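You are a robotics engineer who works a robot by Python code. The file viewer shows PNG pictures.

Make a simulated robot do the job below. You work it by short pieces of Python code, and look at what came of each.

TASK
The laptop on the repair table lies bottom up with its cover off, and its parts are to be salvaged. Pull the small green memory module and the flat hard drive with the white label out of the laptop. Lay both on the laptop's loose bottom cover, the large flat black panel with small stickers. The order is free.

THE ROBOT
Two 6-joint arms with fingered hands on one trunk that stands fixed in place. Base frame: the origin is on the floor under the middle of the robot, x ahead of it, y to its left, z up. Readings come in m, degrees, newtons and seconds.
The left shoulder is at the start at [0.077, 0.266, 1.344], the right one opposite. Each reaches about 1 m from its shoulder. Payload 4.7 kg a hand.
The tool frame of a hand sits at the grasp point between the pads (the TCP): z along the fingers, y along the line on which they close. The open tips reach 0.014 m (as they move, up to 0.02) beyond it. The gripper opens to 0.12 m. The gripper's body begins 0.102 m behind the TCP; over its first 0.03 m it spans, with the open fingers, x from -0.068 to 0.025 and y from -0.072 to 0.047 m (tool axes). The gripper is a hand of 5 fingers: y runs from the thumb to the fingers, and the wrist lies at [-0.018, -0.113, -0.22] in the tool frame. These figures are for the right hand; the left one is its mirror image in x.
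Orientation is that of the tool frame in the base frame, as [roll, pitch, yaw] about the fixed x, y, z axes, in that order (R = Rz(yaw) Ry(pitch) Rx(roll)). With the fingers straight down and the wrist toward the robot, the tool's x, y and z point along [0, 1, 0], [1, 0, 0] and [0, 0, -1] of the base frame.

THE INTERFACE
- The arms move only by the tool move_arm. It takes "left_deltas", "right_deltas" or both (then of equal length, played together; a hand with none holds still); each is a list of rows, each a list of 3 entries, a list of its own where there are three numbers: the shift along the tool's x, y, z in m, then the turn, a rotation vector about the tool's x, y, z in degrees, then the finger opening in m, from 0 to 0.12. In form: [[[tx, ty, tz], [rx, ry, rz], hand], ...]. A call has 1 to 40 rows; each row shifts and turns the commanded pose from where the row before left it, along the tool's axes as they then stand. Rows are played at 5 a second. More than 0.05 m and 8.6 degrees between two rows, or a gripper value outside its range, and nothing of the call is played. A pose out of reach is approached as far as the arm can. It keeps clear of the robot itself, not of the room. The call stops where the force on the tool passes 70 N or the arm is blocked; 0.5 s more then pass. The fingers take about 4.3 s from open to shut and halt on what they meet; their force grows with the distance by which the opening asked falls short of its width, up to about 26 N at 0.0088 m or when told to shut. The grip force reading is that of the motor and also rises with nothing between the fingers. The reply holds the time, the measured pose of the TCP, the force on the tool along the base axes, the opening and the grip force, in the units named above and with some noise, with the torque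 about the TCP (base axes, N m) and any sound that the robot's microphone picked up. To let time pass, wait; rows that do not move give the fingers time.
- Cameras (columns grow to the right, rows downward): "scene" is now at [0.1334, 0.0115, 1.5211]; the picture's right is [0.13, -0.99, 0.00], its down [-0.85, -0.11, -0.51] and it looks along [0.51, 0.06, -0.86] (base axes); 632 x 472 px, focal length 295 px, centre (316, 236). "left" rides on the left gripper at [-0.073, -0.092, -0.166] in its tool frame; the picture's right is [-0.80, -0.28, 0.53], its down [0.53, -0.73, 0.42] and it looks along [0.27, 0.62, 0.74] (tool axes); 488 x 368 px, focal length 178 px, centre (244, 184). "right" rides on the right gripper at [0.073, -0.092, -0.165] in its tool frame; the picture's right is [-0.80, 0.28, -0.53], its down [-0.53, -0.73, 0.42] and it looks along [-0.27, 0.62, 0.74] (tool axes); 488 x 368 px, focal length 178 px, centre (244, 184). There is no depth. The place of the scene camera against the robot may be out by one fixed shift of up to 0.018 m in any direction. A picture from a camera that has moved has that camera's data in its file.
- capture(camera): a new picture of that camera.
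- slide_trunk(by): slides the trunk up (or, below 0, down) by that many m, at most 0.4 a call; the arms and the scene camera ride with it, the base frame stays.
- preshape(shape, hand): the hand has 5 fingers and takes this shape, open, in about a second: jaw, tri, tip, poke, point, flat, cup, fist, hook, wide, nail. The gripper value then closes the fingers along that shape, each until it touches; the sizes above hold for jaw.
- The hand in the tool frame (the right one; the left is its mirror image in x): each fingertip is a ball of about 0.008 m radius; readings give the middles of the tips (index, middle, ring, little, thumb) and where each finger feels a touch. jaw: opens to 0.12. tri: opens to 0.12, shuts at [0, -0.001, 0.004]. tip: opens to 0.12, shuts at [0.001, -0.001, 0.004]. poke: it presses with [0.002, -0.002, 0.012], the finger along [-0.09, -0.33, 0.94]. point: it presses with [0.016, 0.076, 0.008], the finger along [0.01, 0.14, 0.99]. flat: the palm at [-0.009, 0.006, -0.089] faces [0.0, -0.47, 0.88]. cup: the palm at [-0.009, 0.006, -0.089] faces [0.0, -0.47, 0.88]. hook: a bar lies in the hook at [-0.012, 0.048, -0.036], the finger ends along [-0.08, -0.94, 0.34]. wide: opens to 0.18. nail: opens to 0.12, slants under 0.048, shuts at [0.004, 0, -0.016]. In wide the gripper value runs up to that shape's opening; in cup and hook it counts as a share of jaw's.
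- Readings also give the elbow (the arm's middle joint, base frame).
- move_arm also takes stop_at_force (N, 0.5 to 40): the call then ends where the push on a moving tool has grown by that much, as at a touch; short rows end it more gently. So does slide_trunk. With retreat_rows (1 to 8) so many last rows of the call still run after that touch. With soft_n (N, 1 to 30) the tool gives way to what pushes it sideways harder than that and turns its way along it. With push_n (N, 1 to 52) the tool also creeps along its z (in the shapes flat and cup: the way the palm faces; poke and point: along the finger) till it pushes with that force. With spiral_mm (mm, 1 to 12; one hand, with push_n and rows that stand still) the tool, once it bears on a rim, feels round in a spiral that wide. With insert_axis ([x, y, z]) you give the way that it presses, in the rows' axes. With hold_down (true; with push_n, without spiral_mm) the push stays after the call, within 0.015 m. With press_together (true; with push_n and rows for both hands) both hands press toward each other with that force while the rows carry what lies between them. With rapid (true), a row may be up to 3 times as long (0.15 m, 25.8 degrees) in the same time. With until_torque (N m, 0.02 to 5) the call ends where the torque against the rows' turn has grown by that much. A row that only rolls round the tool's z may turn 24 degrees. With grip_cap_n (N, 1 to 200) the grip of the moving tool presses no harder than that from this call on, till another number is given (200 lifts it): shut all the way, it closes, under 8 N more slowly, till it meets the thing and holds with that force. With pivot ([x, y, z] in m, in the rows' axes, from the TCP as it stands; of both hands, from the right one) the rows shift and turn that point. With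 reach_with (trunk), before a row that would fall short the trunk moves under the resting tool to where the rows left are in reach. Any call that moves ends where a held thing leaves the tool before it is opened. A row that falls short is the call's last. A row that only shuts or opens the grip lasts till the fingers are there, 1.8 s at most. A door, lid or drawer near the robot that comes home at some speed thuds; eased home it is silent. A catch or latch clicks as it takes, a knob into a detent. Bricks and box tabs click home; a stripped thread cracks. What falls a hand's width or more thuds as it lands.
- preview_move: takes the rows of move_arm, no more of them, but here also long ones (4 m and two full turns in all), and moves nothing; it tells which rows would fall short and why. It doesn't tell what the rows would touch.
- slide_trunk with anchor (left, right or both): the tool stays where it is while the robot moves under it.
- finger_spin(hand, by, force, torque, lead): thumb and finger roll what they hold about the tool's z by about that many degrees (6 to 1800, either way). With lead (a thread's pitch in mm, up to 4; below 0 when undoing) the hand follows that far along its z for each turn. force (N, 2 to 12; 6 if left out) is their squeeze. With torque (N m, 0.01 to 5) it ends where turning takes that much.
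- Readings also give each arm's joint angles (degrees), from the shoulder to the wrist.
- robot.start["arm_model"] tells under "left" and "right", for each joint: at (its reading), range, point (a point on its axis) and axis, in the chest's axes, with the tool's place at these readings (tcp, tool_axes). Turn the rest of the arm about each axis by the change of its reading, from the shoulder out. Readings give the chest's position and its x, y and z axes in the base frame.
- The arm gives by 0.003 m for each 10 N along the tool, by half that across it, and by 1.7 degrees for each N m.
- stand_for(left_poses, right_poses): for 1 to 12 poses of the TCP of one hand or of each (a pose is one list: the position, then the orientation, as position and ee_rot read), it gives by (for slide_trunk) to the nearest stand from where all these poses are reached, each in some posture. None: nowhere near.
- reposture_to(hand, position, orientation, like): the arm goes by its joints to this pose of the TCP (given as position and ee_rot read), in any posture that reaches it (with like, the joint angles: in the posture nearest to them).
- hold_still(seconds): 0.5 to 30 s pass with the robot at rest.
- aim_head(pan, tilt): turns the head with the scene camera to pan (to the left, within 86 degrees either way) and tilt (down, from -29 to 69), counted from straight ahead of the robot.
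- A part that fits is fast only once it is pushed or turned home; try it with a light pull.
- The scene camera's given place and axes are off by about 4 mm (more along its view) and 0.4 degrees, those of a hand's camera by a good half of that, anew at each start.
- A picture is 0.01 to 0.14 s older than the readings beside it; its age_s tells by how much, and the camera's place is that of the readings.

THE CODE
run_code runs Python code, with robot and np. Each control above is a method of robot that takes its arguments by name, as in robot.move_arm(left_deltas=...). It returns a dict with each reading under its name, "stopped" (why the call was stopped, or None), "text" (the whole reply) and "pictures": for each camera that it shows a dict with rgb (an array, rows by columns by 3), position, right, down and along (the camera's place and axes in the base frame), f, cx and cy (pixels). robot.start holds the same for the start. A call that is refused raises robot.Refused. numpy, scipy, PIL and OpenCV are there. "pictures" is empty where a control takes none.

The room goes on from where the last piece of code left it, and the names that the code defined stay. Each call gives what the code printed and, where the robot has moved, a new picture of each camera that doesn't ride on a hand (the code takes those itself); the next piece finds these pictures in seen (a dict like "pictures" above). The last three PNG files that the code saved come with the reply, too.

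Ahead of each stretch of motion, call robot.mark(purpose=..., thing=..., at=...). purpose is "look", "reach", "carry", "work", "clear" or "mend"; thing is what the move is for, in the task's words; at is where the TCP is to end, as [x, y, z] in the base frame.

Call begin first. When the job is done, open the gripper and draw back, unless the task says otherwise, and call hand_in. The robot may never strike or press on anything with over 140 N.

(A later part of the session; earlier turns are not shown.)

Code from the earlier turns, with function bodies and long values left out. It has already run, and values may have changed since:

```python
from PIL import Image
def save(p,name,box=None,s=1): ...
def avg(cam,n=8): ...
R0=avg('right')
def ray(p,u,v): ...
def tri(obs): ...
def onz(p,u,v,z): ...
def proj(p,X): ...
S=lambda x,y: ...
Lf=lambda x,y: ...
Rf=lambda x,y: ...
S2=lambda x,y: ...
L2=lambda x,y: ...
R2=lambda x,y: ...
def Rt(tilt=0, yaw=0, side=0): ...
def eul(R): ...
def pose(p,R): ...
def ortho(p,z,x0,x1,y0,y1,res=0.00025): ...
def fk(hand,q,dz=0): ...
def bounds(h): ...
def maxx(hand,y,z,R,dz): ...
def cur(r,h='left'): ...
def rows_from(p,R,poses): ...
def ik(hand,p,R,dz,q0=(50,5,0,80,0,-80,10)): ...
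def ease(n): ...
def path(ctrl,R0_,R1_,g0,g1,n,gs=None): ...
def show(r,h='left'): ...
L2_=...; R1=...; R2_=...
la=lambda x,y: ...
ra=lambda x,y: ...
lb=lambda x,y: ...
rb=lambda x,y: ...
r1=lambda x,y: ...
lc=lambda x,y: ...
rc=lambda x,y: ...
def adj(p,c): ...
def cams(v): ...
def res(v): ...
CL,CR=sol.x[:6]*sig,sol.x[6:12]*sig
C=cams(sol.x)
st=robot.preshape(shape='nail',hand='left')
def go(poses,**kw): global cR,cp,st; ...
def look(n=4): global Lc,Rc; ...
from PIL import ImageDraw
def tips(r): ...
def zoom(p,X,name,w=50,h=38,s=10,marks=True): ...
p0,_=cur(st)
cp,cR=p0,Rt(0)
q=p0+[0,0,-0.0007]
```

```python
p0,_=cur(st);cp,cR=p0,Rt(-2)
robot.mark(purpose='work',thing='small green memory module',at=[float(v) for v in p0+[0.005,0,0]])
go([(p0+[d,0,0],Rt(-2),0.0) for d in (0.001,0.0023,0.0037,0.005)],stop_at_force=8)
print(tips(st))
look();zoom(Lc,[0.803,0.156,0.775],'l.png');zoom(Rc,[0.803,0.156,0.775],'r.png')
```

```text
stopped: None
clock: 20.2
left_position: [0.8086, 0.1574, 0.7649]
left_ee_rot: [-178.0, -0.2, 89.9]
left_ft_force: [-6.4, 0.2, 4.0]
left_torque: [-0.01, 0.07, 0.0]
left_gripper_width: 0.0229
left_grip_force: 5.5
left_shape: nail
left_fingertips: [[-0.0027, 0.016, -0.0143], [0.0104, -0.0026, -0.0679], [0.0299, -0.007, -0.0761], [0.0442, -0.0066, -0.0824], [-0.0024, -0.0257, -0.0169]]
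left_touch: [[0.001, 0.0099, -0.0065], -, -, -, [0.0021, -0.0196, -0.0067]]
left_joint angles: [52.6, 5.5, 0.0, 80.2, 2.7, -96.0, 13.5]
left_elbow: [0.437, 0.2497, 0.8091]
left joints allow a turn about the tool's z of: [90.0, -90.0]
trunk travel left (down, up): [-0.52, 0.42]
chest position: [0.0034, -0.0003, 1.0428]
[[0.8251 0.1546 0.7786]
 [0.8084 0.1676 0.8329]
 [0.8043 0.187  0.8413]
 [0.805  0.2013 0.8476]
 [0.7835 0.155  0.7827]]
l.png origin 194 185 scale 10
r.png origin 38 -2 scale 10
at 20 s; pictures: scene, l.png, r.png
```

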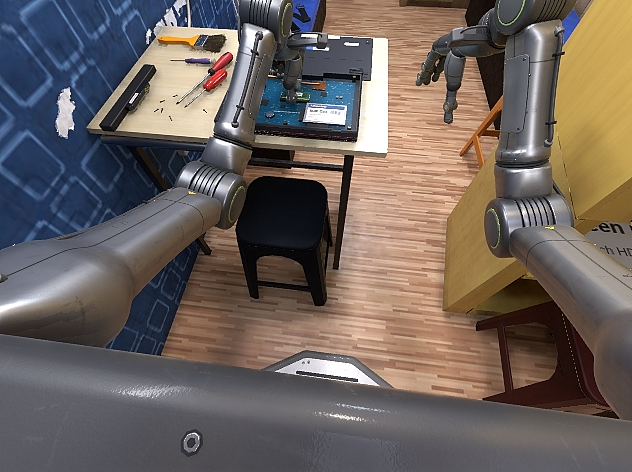

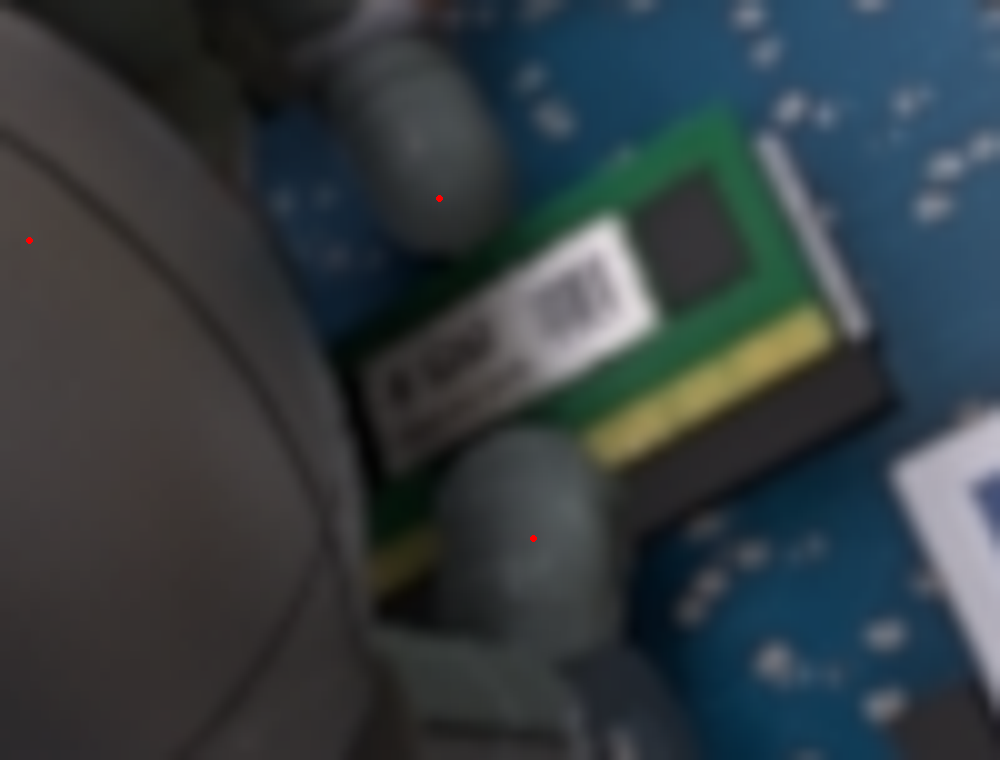

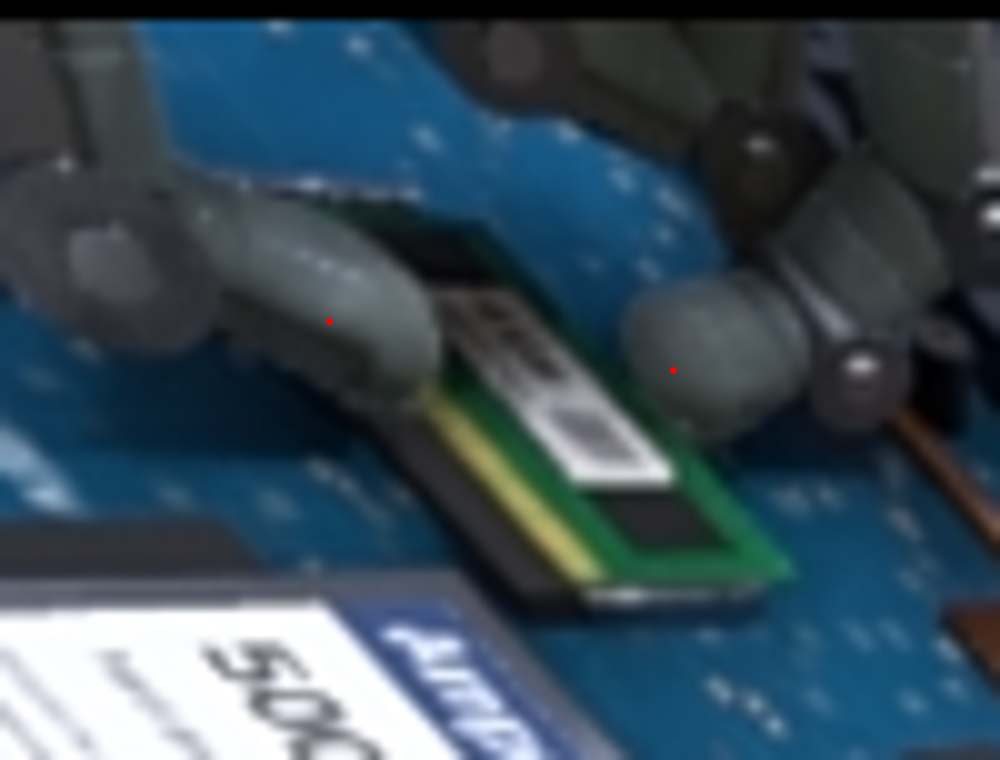

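```python
robot.mark(purpose='work',thing='small green memory module',at=[0.8067,0.1566,0.771])
go([(p0+[0.002,0,0],Rt(-2),0.0),(p0,Rt(-2),0.0),(p0,Rt(-2),0.0)]+[(p0+[0,0,d],Rt(-2),0.0) for d in (0.001,0.002,0.003,0.004)],grip_cap_n=12)
print(tips(st))
look();zoom(Lc,[0.803,0.156,0.775],'l.png');zoom(Rc,[0.803,0.156,0.775],'r.png')
```

```text
stopped: None
clock: 21.9
left_position: [0.8056, 0.1556, 0.7663]
left_ee_rot: [-178.0, -0.2, 89.9]
left_ft_force: [0.5, -0.9, -1.2]
left_torque: [0.03, -0.01, -0.04]
left_gripper_width: 0.0202
left_grip_force: 12.2
left_shape: nail
left_fingertips: [[-0.0037, 0.018, -0.0129], [0.0103, -0.0026, -0.0693], [0.03, -0.0053, -0.0784], [0.0433, -0.0062, -0.0823], [-0.0029, -0.0245, -0.0152]]
left_touch: [[0.0007, 0.0133, -0.0072], -, -, -, [0.0027, -0.017, -0.0061]]
left_joint angles: [52.3, 5.5, 0.0, 81.3, 2.6, -96.6, 13.4]
left_elbow: [0.4381, 0.2523, 0.8041]
left joints allow a turn about the tool's z of: [90.0, -90.0]
trunk travel left (down, up): [-0.52, 0.42]
chest position: [0.0058, -0.0002, 1.0431]
[[0.824  0.1518 0.7786]
 [0.8054 0.1657 0.8357]
 [0.8031 0.1853 0.8449]
 [0.8024 0.1986 0.8489]
 [0.7816 0.1527 0.7823]]
l.png origin 194 183 scale 10
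r.png origin 37 -3 scale 10
at 22 s; pictures: scene, l.png, r.png
```

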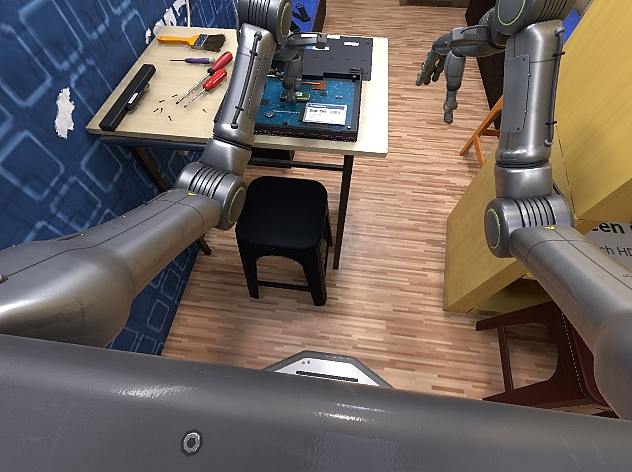

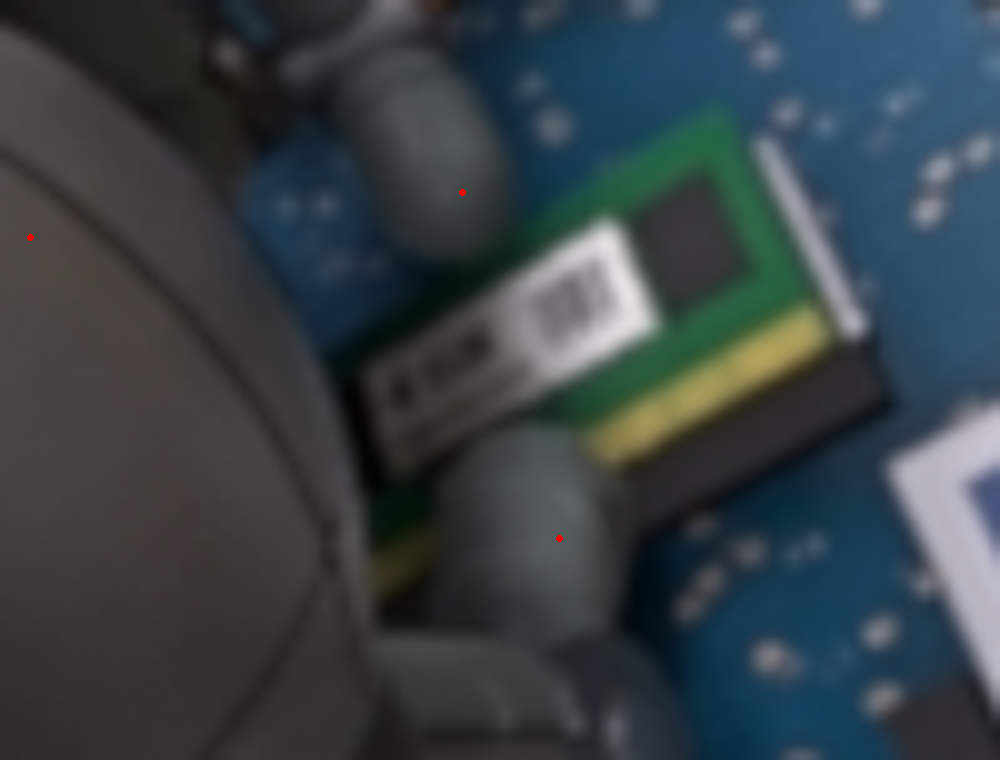

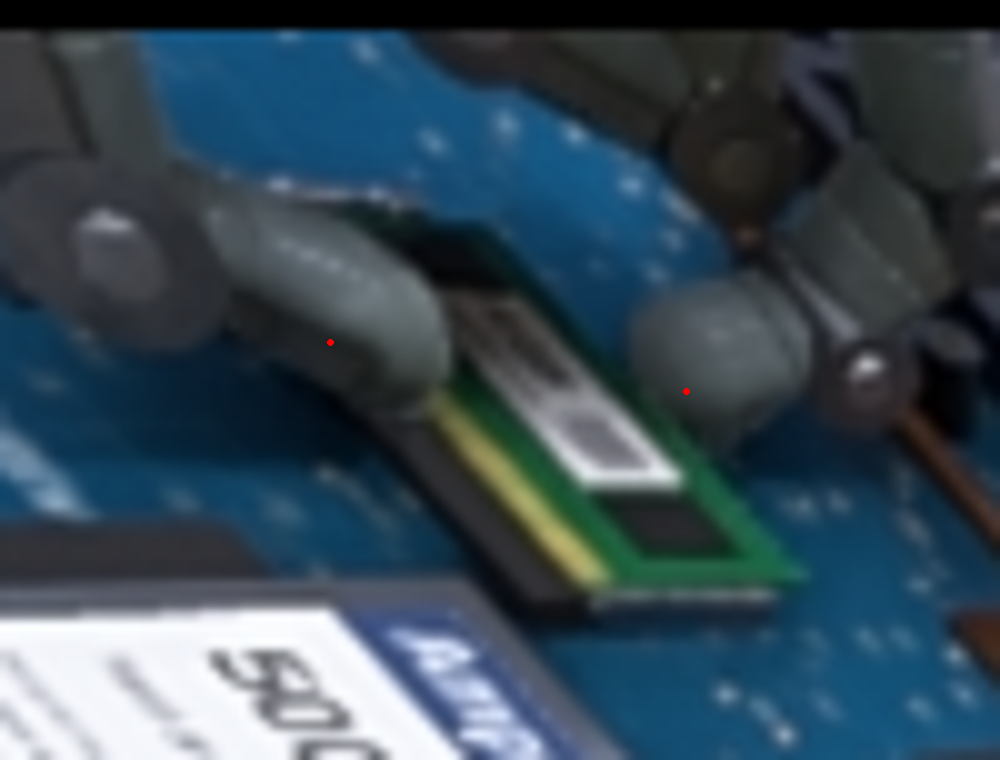

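```python
p1=cp.copy()
robot.mark(purpose='work',thing='small green memory module',at=[0.806,0.156,0.773])
go([(p1+[0,0,d],Rt(-2),0.0) for d in (0.001,0.002,0.003,0.004,0.005,0.006)],stop_at_force=12)
print(tips(st))
look();zoom(Lc,[0.803,0.156,0.775],'l.png');zoom(Rc,[0.803,0.156,0.775],'r.png')
```

```text
stopped: None
clock: 23.4
left_position: [0.8068, 0.1573, 0.7727]
left_ee_rot: [-178.1, -0.1, 89.9]
left_ft_force: [-0.4, -0.4, 0.4]
left_torque: [0.03, 0.01, -0.01]
left_gripper_width: 0.0202
left_grip_force: 12.1
left_shape: nail
left_fingertips: [[-0.0037, 0.018, -0.0129], [0.0103, -0.0026, -0.0693], [0.03, -0.0053, -0.0784], [0.0433, -0.0062, -0.0823], [-0.0029, -0.0245, -0.0152]]
left_touch: [[0.002, 0.0131, -0.0059], -, -, -, [0.0017, -0.0176, -0.0056]]
left_joint angles: [52.7, 5.6, 0.0, 81.5, 2.7, -97.1, 13.5]
left_elbow: [0.4396, 0.2492, 0.8088]
left joints allow a turn about the tool's z of: [90.0, -90.0]
trunk travel left (down, up): [-0.52, 0.42]
chest position: [0.0058, 0.0, 1.0432]
heard: pop
[[0.8252 0.1535 0.785 ]
 [0.8065 0.1675 0.8421]
 [0.8042 0.1872 0.8513]
 [0.8034 0.2005 0.8552]
 [0.7828 0.1544 0.7887]]
l.png origin 197 185 scale 10
r.png origin 38 -3 scale 10
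at 23 s; pictures: scene, l.png, r.png
```

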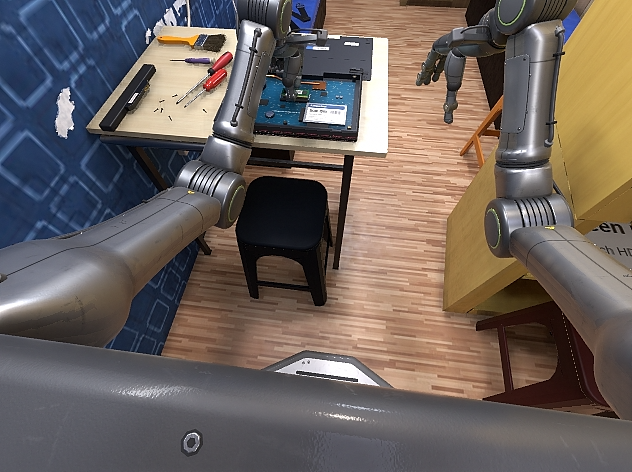

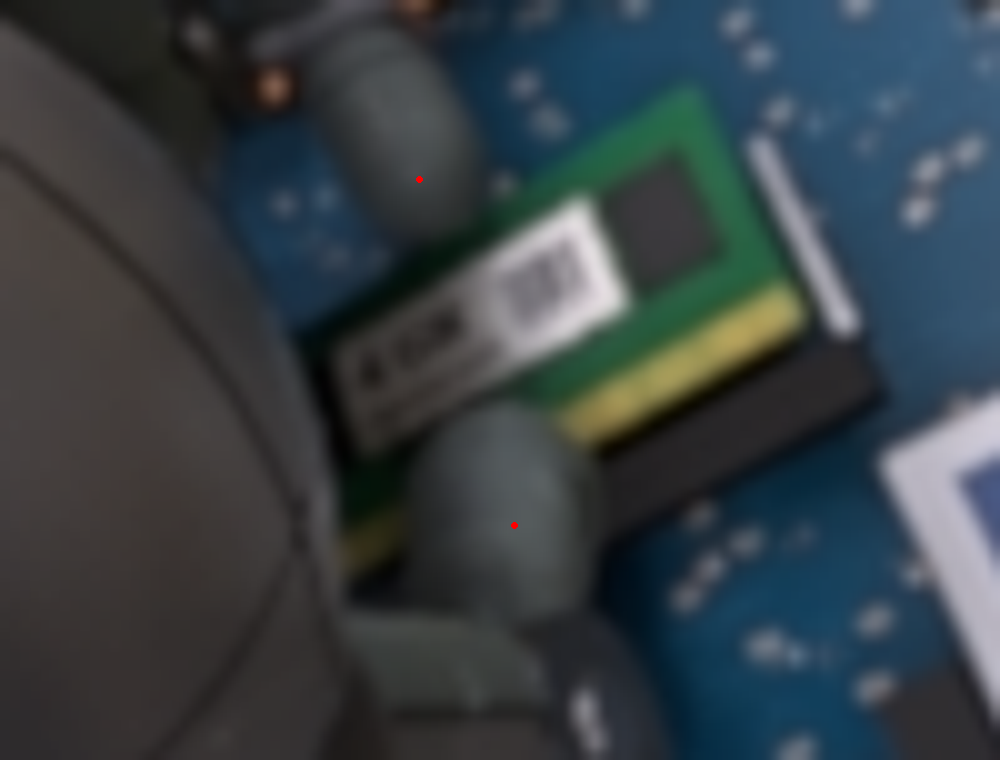

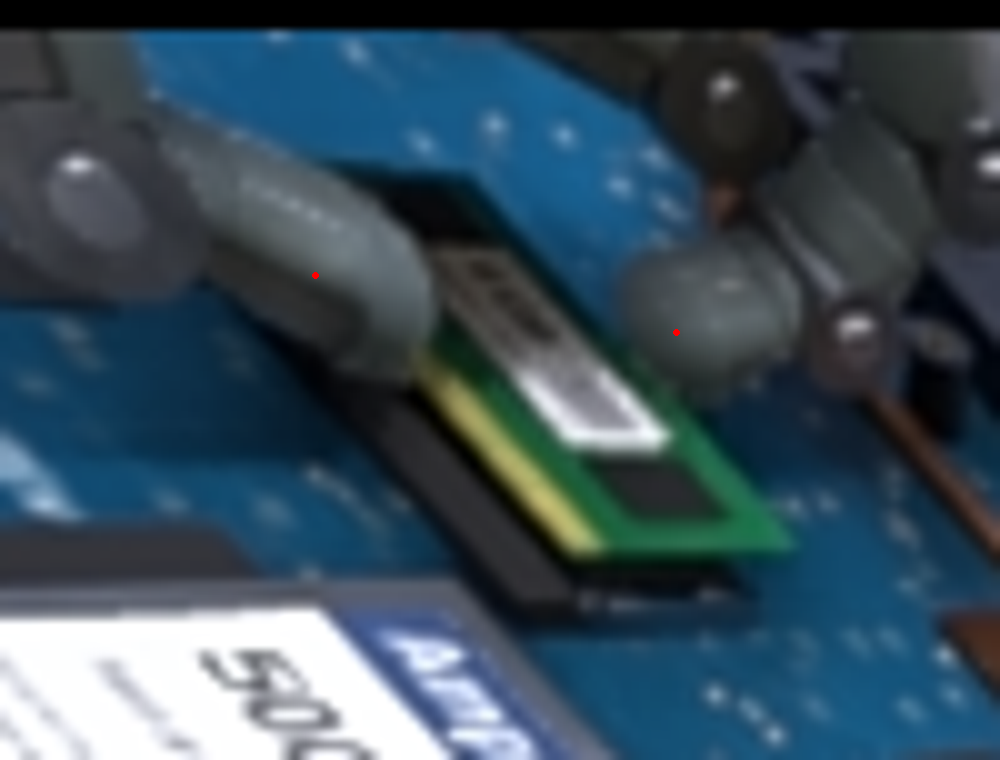

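```python
def ony(p,u,v,y):
    o,d=ray(p,u,v);return o+d*(y-o[1])/d[1]
pp,_=cur(st)
print('thumb knuckle rel',ony(Rc,38+9.5,-3+20.5,0.146)-pp)
Lb,Rb,R1b,R0b=C[id(L2_)],C[id(R2_)],C[id(R1)],C[id(R0)]
ims=[ortho(q,0.783,0.84,1.0,-0.05,0.37,0.0004) for q in (R0b,R1b,Rb)]
im=np.vstack(ims).astype(float);Image.fromarray((255*(im/255)**0.6).astype(np.uint8)).save('o.png')
q=dict(Rb);q['rgb']=255*(Rb['rgb']/255)**0.6;save(q,'r.png',(90,0,250,130),7)
for y in (0.11,0.13,0.2,0.25):
    print(y,[round(maxx('left',y,0.75,Rt(t),-0.3)[0],3) for t in (3,5,7,9)])
```

```text
thumb knuckle rel [-0.0477 -0.0113  0.0276]
0.11 [np.float64(0.955), np.float64(0.962), np.float64(0.969), np.float64(0.975)]
0.13 [np.float64(0.959), np.float64(0.965), np.float64(0.972), np.float64(0.978)]
0.2 [np.float64(0.966), np.float64(0.973), np.float64(0.979), np.float64(0.986)]
0.25 [np.float64(0.967), np.float64(0.974), np.float64(0.981), np.float64(0.987)]
at 23 s; pictures: o.png, r.png
```

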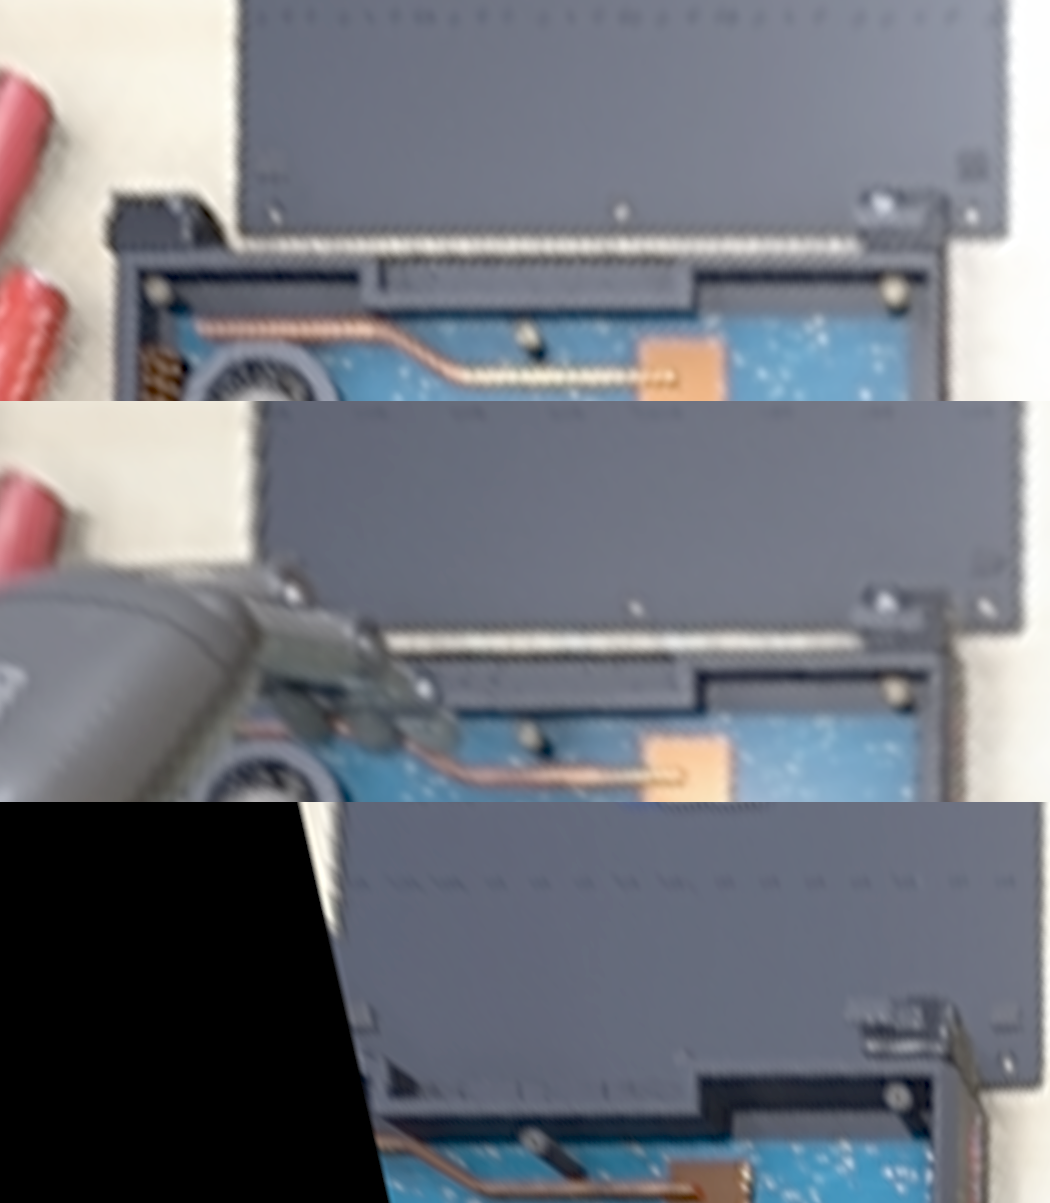

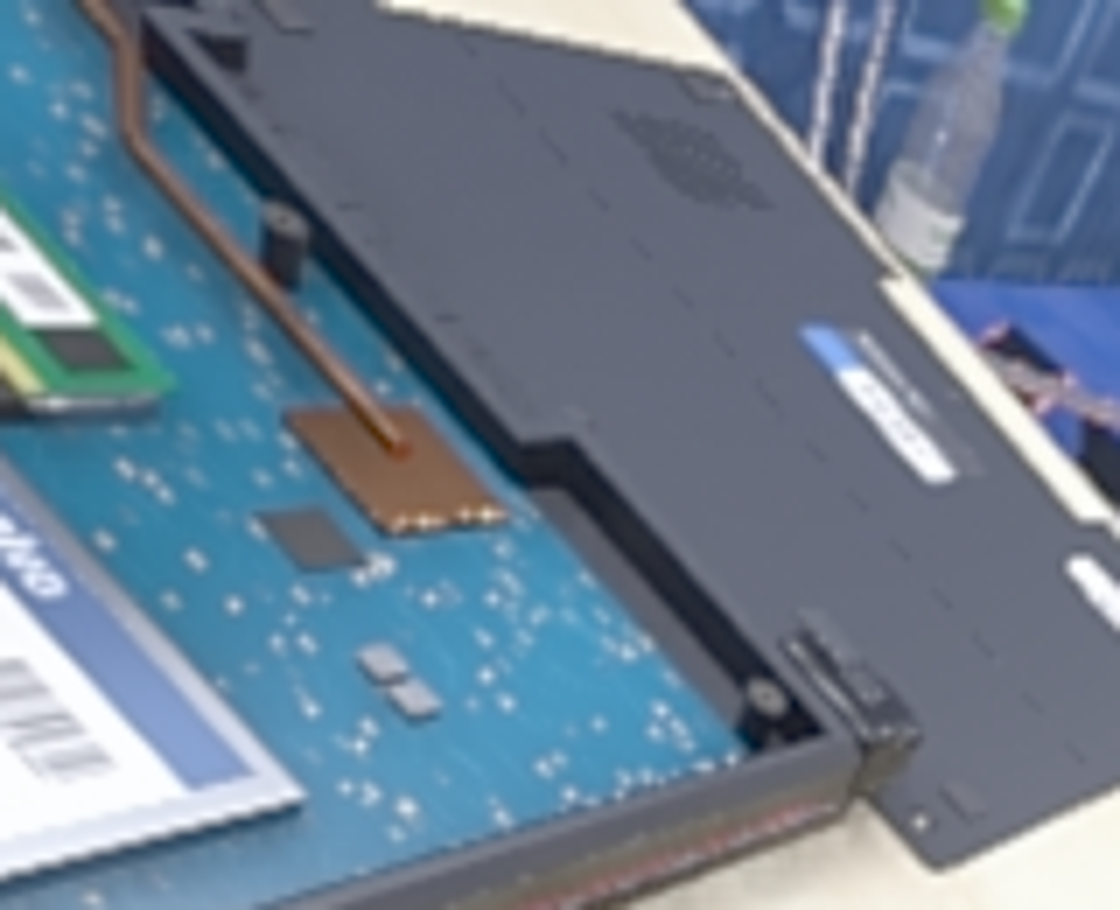

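```python
T=np.array([0.958,0.121,0.7525])
robot.mark(purpose='carry',thing='small green memory module',at=[float(v) for v in T])
cp=cur(st)[0]
ps=path([cp,[0.807,0.157,0.85],[T[0],T[1],0.865],[T[0],T[1],0.766]],cR,Rt(5),0,0,16)
pv=robot.preview_move(left_deltas=rows_from(cp,cR,ps+[(T-[0,0,0.008],Rt(5),0)]))['text'];print(pv)
if 'every row' in pv:
    go(ps)
    look();X=cur(st)[0];zoom(Lc,X,'l.png',70,55,7);zoom(Rc,X,'r.png')
```

```text
every row is in reach
left fingertips at the last pose, as now bent (base frame): [[0.974, 0.116, 0.759], [0.948, 0.13, 0.814], [0.946, 0.15, 0.822], [0.944, 0.164, 0.827], [0.932, 0.117, 0.758]]
stopped: None
clock: 27.9
left_position: [0.9582, 0.1199, 0.7663]
left_ee_rot: [175.0, -0.4, 89.9]
left_ft_force: [-0.3, 0.1, 1.1]
left_torque: [-0.01, 0.03, 0.0]
left_gripper_width: 0.0202
left_grip_force: 12.3
left_shape: nail
left_fingertips: [[-0.0037, 0.018, -0.0129], [0.0103, -0.0026, -0.0693], [0.03, -0.0053, -0.0784], [0.0433, -0.0062, -0.0823], [-0.0029, -0.0245, -0.0152]]
left_touch: [[0.0015, 0.013, -0.0062], -, -, -, [0.002, -0.0168, -0.0059]]
left_joint angles: [73.5, 5.8, 0.0, 30.7, 3.0, -60.0, 15.5]
left_elbow: [0.5043, 0.2125, 0.9483]
left joints allow a turn about the tool's z of: [20.0, -20.0]
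trunk travel left (down, up): [-0.52, 0.42]
chest position: [0.0062, -0.0002, 1.0432]
l.png origin 177 164 scale 7
r.png origin 137 19 scale 10
at 28 s; pictures: scene, l.png, r.png
```

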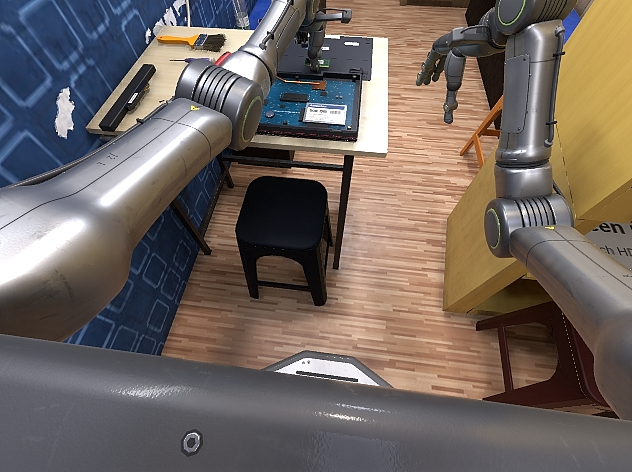

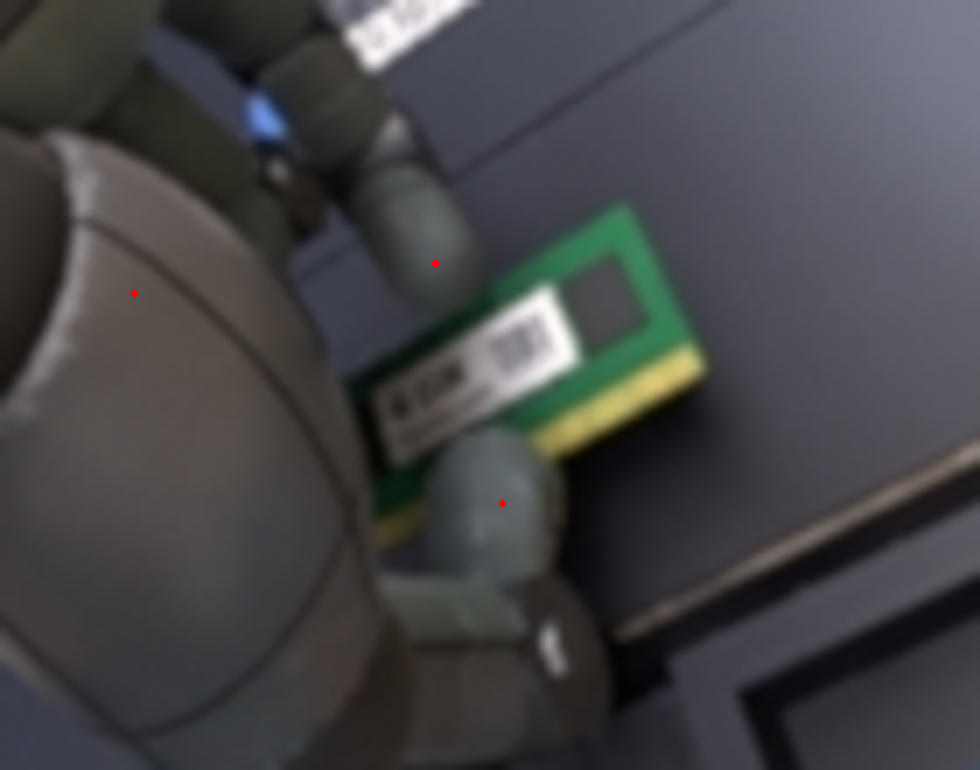

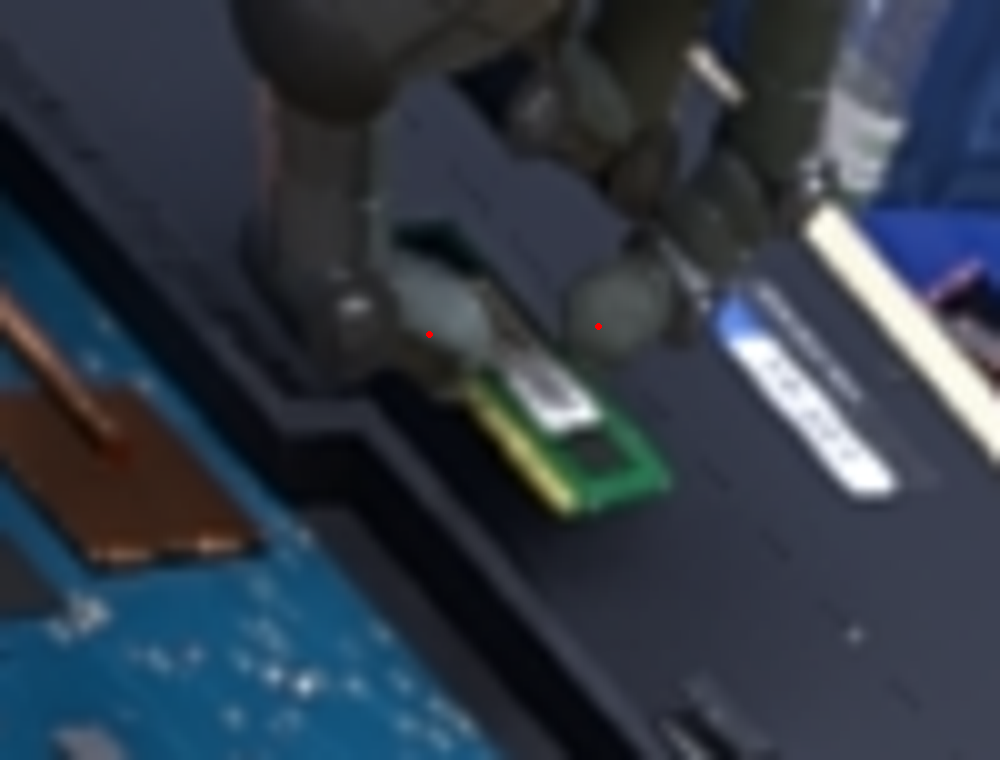

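```python
zs=[0.762,0.759,0.757,0.7555,0.754,0.7525,0.751,0.7495,0.748,0.7465,0.745,0.7435]
go([([T[0],T[1],z],Rt(4.5),0) for z in zs],stop_at_force=2.5)
print(tips(st))
look();X=cur(st)[0];zoom(Lc,X,'l.png',70,55,7);zoom(Rc,X,'r.png')
```

```text
stopped: stopped in row 4 (left hand): the force on the tool changed by as much as was asked; the commanded pose now lies on the row's line, as far along as the tool got
clock: 29.2
left_position: [0.9581, 0.1188, 0.7604]
left_ee_rot: [175.9, -0.4, 89.9]
left_ft_force: [1.8, -0.3, 0.7]
left_torque: [-0.01, 0.06, -0.01]
left_gripper_width: 0.0204
left_grip_force: 11.9
left_shape: nail
left_fingertips: [[-0.0037, 0.018, -0.0129], [0.0103, -0.0026, -0.0693], [0.03, -0.0053, -0.0784], [0.0433, -0.0062, -0.0823], [-0.0031, -0.0227, -0.0151]]
left_touch: [[0.0004, 0.0125, -0.0065], -, -, -, [0.0028, -0.0171, -0.0065]]
left_joint angles: [74.6, 5.9, 0.0, 27.6, 3.5, -58.7, 15.4]
left_elbow: [0.5044, 0.2025, 0.9578]
left joints allow a turn about the tool's z of: [20.0, -20.0]
trunk travel left (down, up): [-0.52, 0.42]
chest position: [0.0063, -0.0002, 1.0432]
stopped in row 4 (left hand): the force on the tool changed by as much as was asked; the commanded pose now lies on the row's line, as far along as the tool got
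[[0.9751 0.115  0.7745]
 [0.9506 0.1286 0.8294]
 [0.9473 0.1483 0.8384]
 [0.9461 0.1615 0.8423]
 [0.9344 0.1156 0.7738]]
l.png origin 178 165 scale 7
r.png origin 136 22 scale 10
at 29 s; pictures: scene, l.png, r.png
```

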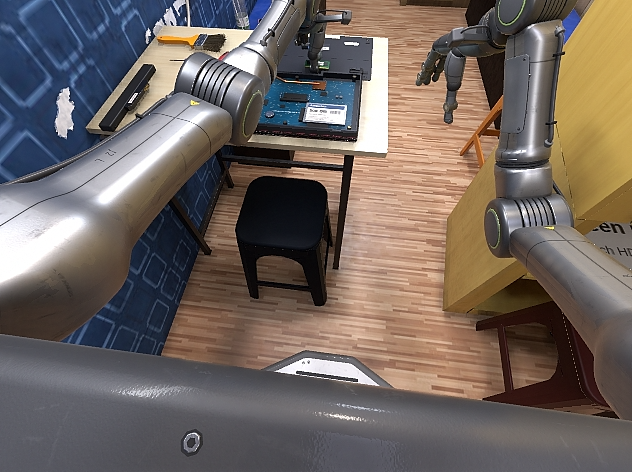

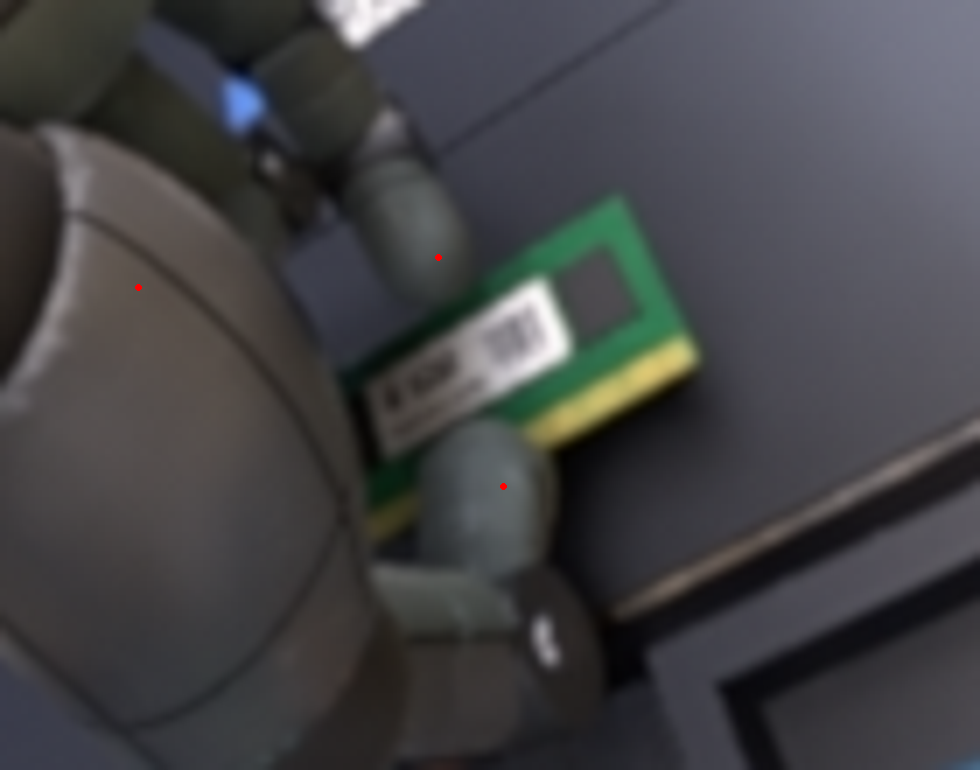

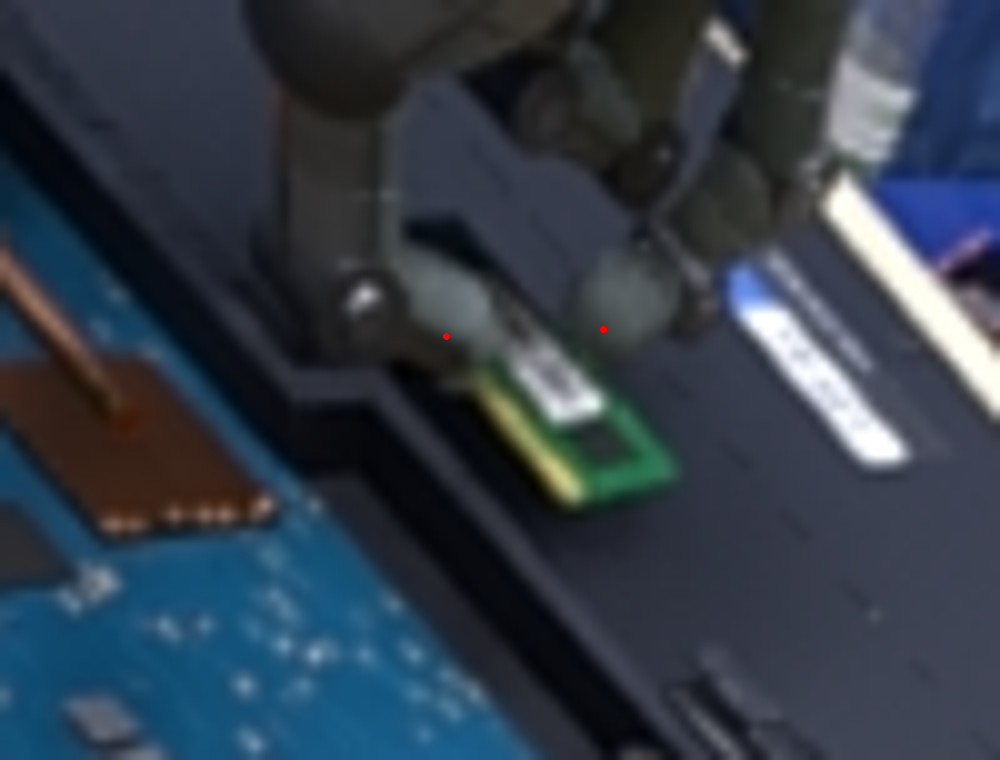

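```python
look(8)
def gam(p,g=0.65):
    q=dict(p);q['rgb']=255*(p['rgb']/255)**g;return q
save(gam(Lc),'l.png',(190,100,450,320),4.5);save(gam(Rc),'r.png',(130,10,300,140),7)
print(tri([(Lc,178+700/7,165+357/7),(Rc,136+56.2,22+49.5)]),tri([(Lc,178+618/7,165+192/7),(Rc,136+68,22+46.5)]))
```

```text
(array([0.9406, 0.0849, 0.766 ]), [0.0007325836081834444, 0.0007325836081834275]) (array([0.9702, 0.0844, 0.7705]), [4.221287552393998e-05, 4.2212875524049786e-05])
at 29 s; pictures: l.png, r.png
```

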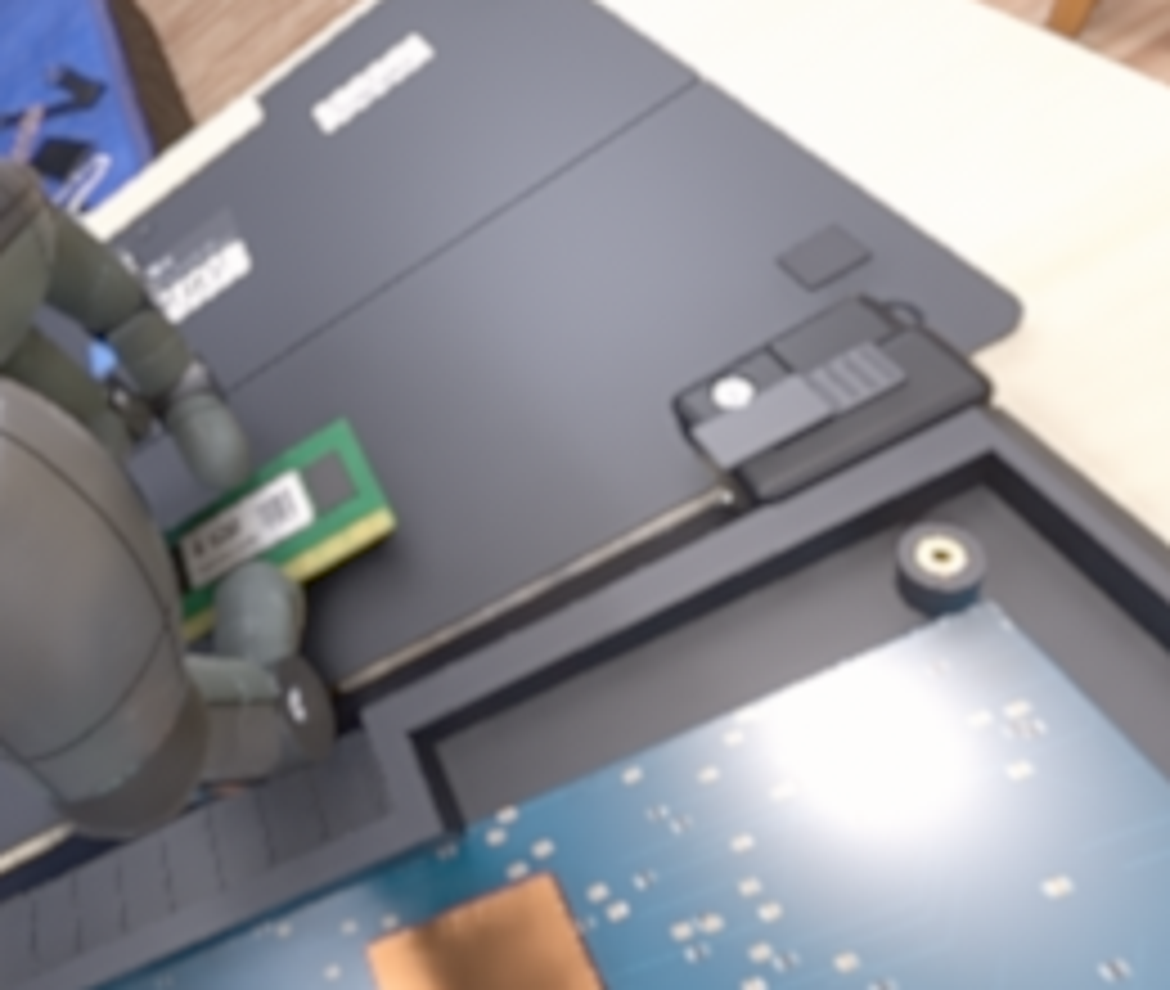

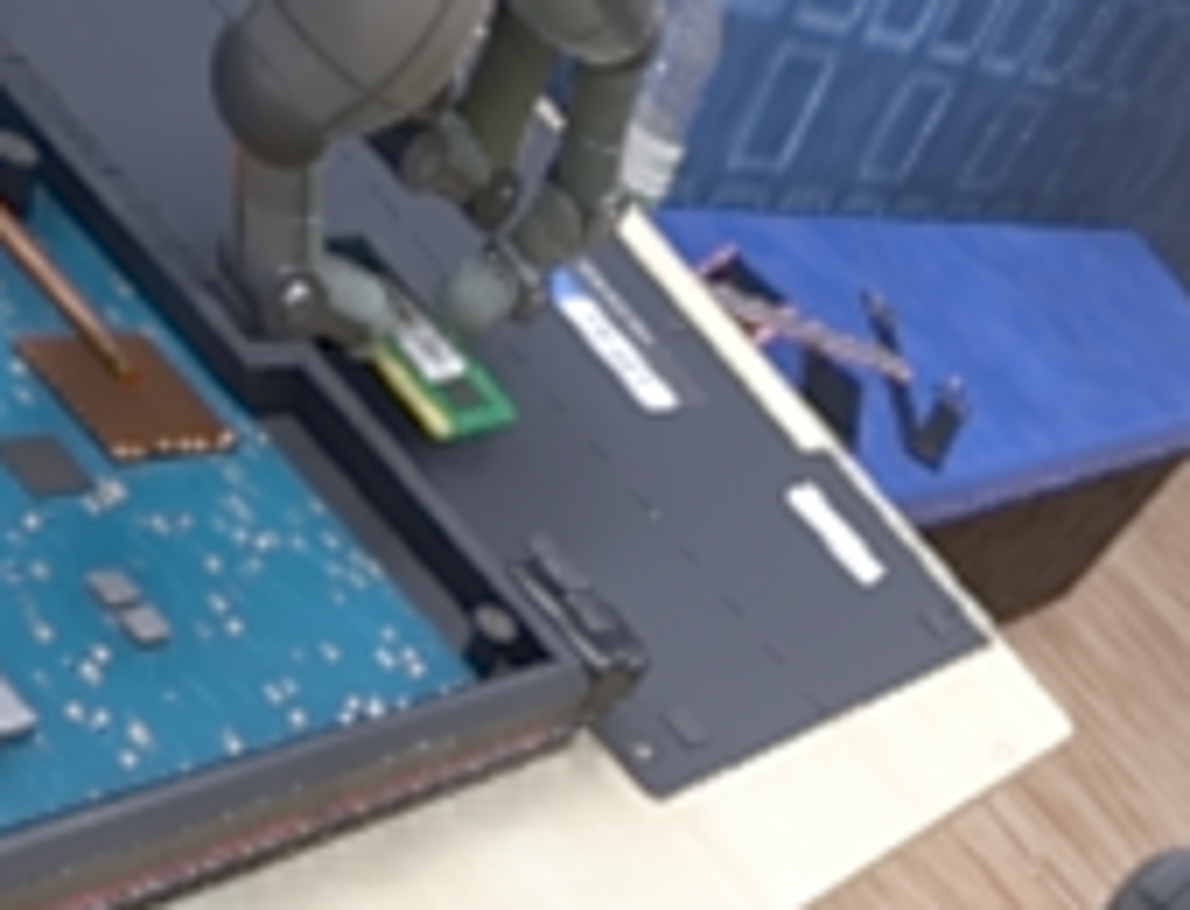

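```python
l=lambda x,y:(Lc,190+x/4.5,100+y/4.5);r=lambda x,y:(Rc,130+x/7,10+y/7)
for k,o in {'foot':[l(824,255),r(685,725)],'corner':[l(1022,312),r(660,800)],'sticker':[l(373,83),r(836,533)],'st2':[l(250,265),r(650,411)],'boss':[l(940,555),r(497,622)],'rim in':[l(990,452),r(560,657)],'notch in':[l(408,733),r(298,366)],'cu':[l(552,873),r(238,440)]}.items():print(k,tri(o))
for z in (0.775,0.78,0.783):print(z,onz(*l(362,710),z),onz(*l(345,735),z),onz(*l(100,858),z))
print('cover edge',onz(*l(350,675),0.754),onz(*l(715,487),0.754),onz(*l(10,850),0.754))
for dz in (-0.3,-0.35):
  for y in (0.12,0.22):
    print(dz,y,[float(round(maxx('left',y,0.752,Rt(t),dz)[0],3)) for t in (3,5,7,9,11)])
```

```text
foot (array([ 0.9515, -0.0168,  0.7556]), [2.3965284762994948e-05, 2.3965284762706327e-05])
corner (array([ 0.9245, -0.0323,  0.7516]), [0.0006719393635707973, 0.000671939363570586])
sticker (array([1.1002, 0.0309, 0.7533]), [0.00029157288238401593, 0.00029157288238409204])
st2 (array([1.0617, 0.0977, 0.7502]), [8.360198358284267e-05, 8.360198358269667e-05])
boss (array([0.8873, 0.0131, 0.7816]), [0.00045055724628261374, 0.0004505572462827018])
rim in (array([ 0.8964, -0.0009,  0.7817]), [0.000500591207544927, 0.0005005912075450044])
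notch in (array([0.8965, 0.0946, 0.7801]), [0.00027891048793059637, 0.000278910487930847])
cu (array([0.8715, 0.0835, 0.7718]), [0.00022847151923191905, 0.00022847151923177775])
0.775 [0.9054 0.103  0.775 ] [0.9027 0.1079 0.775 ] [0.9025 0.1688 0.775 ]
0.78 [0.9036 0.1011 0.78  ] [0.901  0.1058 0.78  ] [0.9008 0.1646 0.78  ]
0.783 [0.9025 0.0999 0.783 ] [0.9    0.1045 0.783 ] [0.8998 0.1621 0.783 ]
cover edge [0.9208 0.111  0.754 ] [0.9205 0.0271 0.754 ] [0.9212 0.2152 0.754 ]
-0.3 0.12 [0.957, 0.964, 0.971, 0.977, 0.983]
-0.3 0.22 [0.967, 0.974, 0.981, 0.987, 0.993]
-0.35 0.12 [0.962, 0.969, 0.976, 0.983, 0.989]
-0.35 0.22 [0.972, 0.979, 0.986, 0.993, 0.999]
at 29 s; pictures: none, as the robot has not moved
```

```python
T=np.array([0.9695,0.121,0.751])
robot.mark(purpose='carry',thing='small green memory module',at=[float(v) for v in T])
ps=[([0.962,0.120,0.7605],Rt(5.3),0),([0.966,0.121,0.7595],Rt(6.5),0),([0.969,0.121,0.7575],Rt(7.5),0)]+[([T[0],T[1],z],Rt(7.5),0) for z in (0.7555,0.754,0.7525,0.751,0.7495,0.748,0.7465,0.745)]
pv=robot.preview_move(left_deltas=rows_from(cp,cR,ps))['text'];print(pv)
go(ps,stop_at_force=3)
print(tips(st))
look();X=cur(st)[0];zoom(gam(Lc),X,'l.png',70,55,7);zoom(gam(Rc),X,'r.png')
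```

```text
every row is in reach
left fingertips at the last pose, as now bent (base frame): [[0.985, 0.118, 0.761], [0.956, 0.132, 0.814], [0.953, 0.152, 0.822], [0.951, 0.166, 0.827], [0.944, 0.119, 0.757]]
stopped: stopped in row 10 (left hand): the force on the tool changed by as much as was asked; the commanded pose now lies on the row's line, as far along as the tool got
clock: 31.7
left_position: [0.9686, 0.1213, 0.7529]
left_ee_rot: [172.2, 0.3, 90.2]
left_ft_force: [0.6, -0.6, 0.6]
left_torque: [0.03, 0.05, 0.04]
left_gripper_width: 0.0193
left_grip_force: 12.2
left_shape: nail
left_fingertips: [[-0.0041, 0.0192, -0.0114], [0.0103, -0.0026, -0.0693], [0.03, -0.0053, -0.0784], [0.0433, -0.0062, -0.0823], [-0.0023, -0.0231, -0.0151]]
left_touch: [[0.0008, 0.0145, -0.0049], -, -, -, [0.0029, -0.0157, -0.0075]]
left_joint angles: [72.6, 5.7, 0.0, 29.1, 2.2, -54.7, 16.5]
left_elbow: [0.4984, 0.2096, 0.9442]
left joints allow a turn about the tool's z of: [20.0, -20.0]
trunk travel left (down, up): [-0.52, 0.42]
chest position: [0.0061, -0.0003, 1.0432]
stopped in row 10 (left hand): the force on the tool changed by as much as was asked; the commanded pose now lies on the row's line, as far along as the tool got
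[[0.9861 0.1173 0.7668]
 [0.9566 0.1319 0.8212]
 [0.9526 0.1516 0.8297]
 [0.9511 0.165  0.8334]
 [0.9437 0.119  0.7647]]
l.png origin 176 165 scale 7
r.png origin 138 24 scale 10
at 32 s; pictures: scene, l.png, r.png
```

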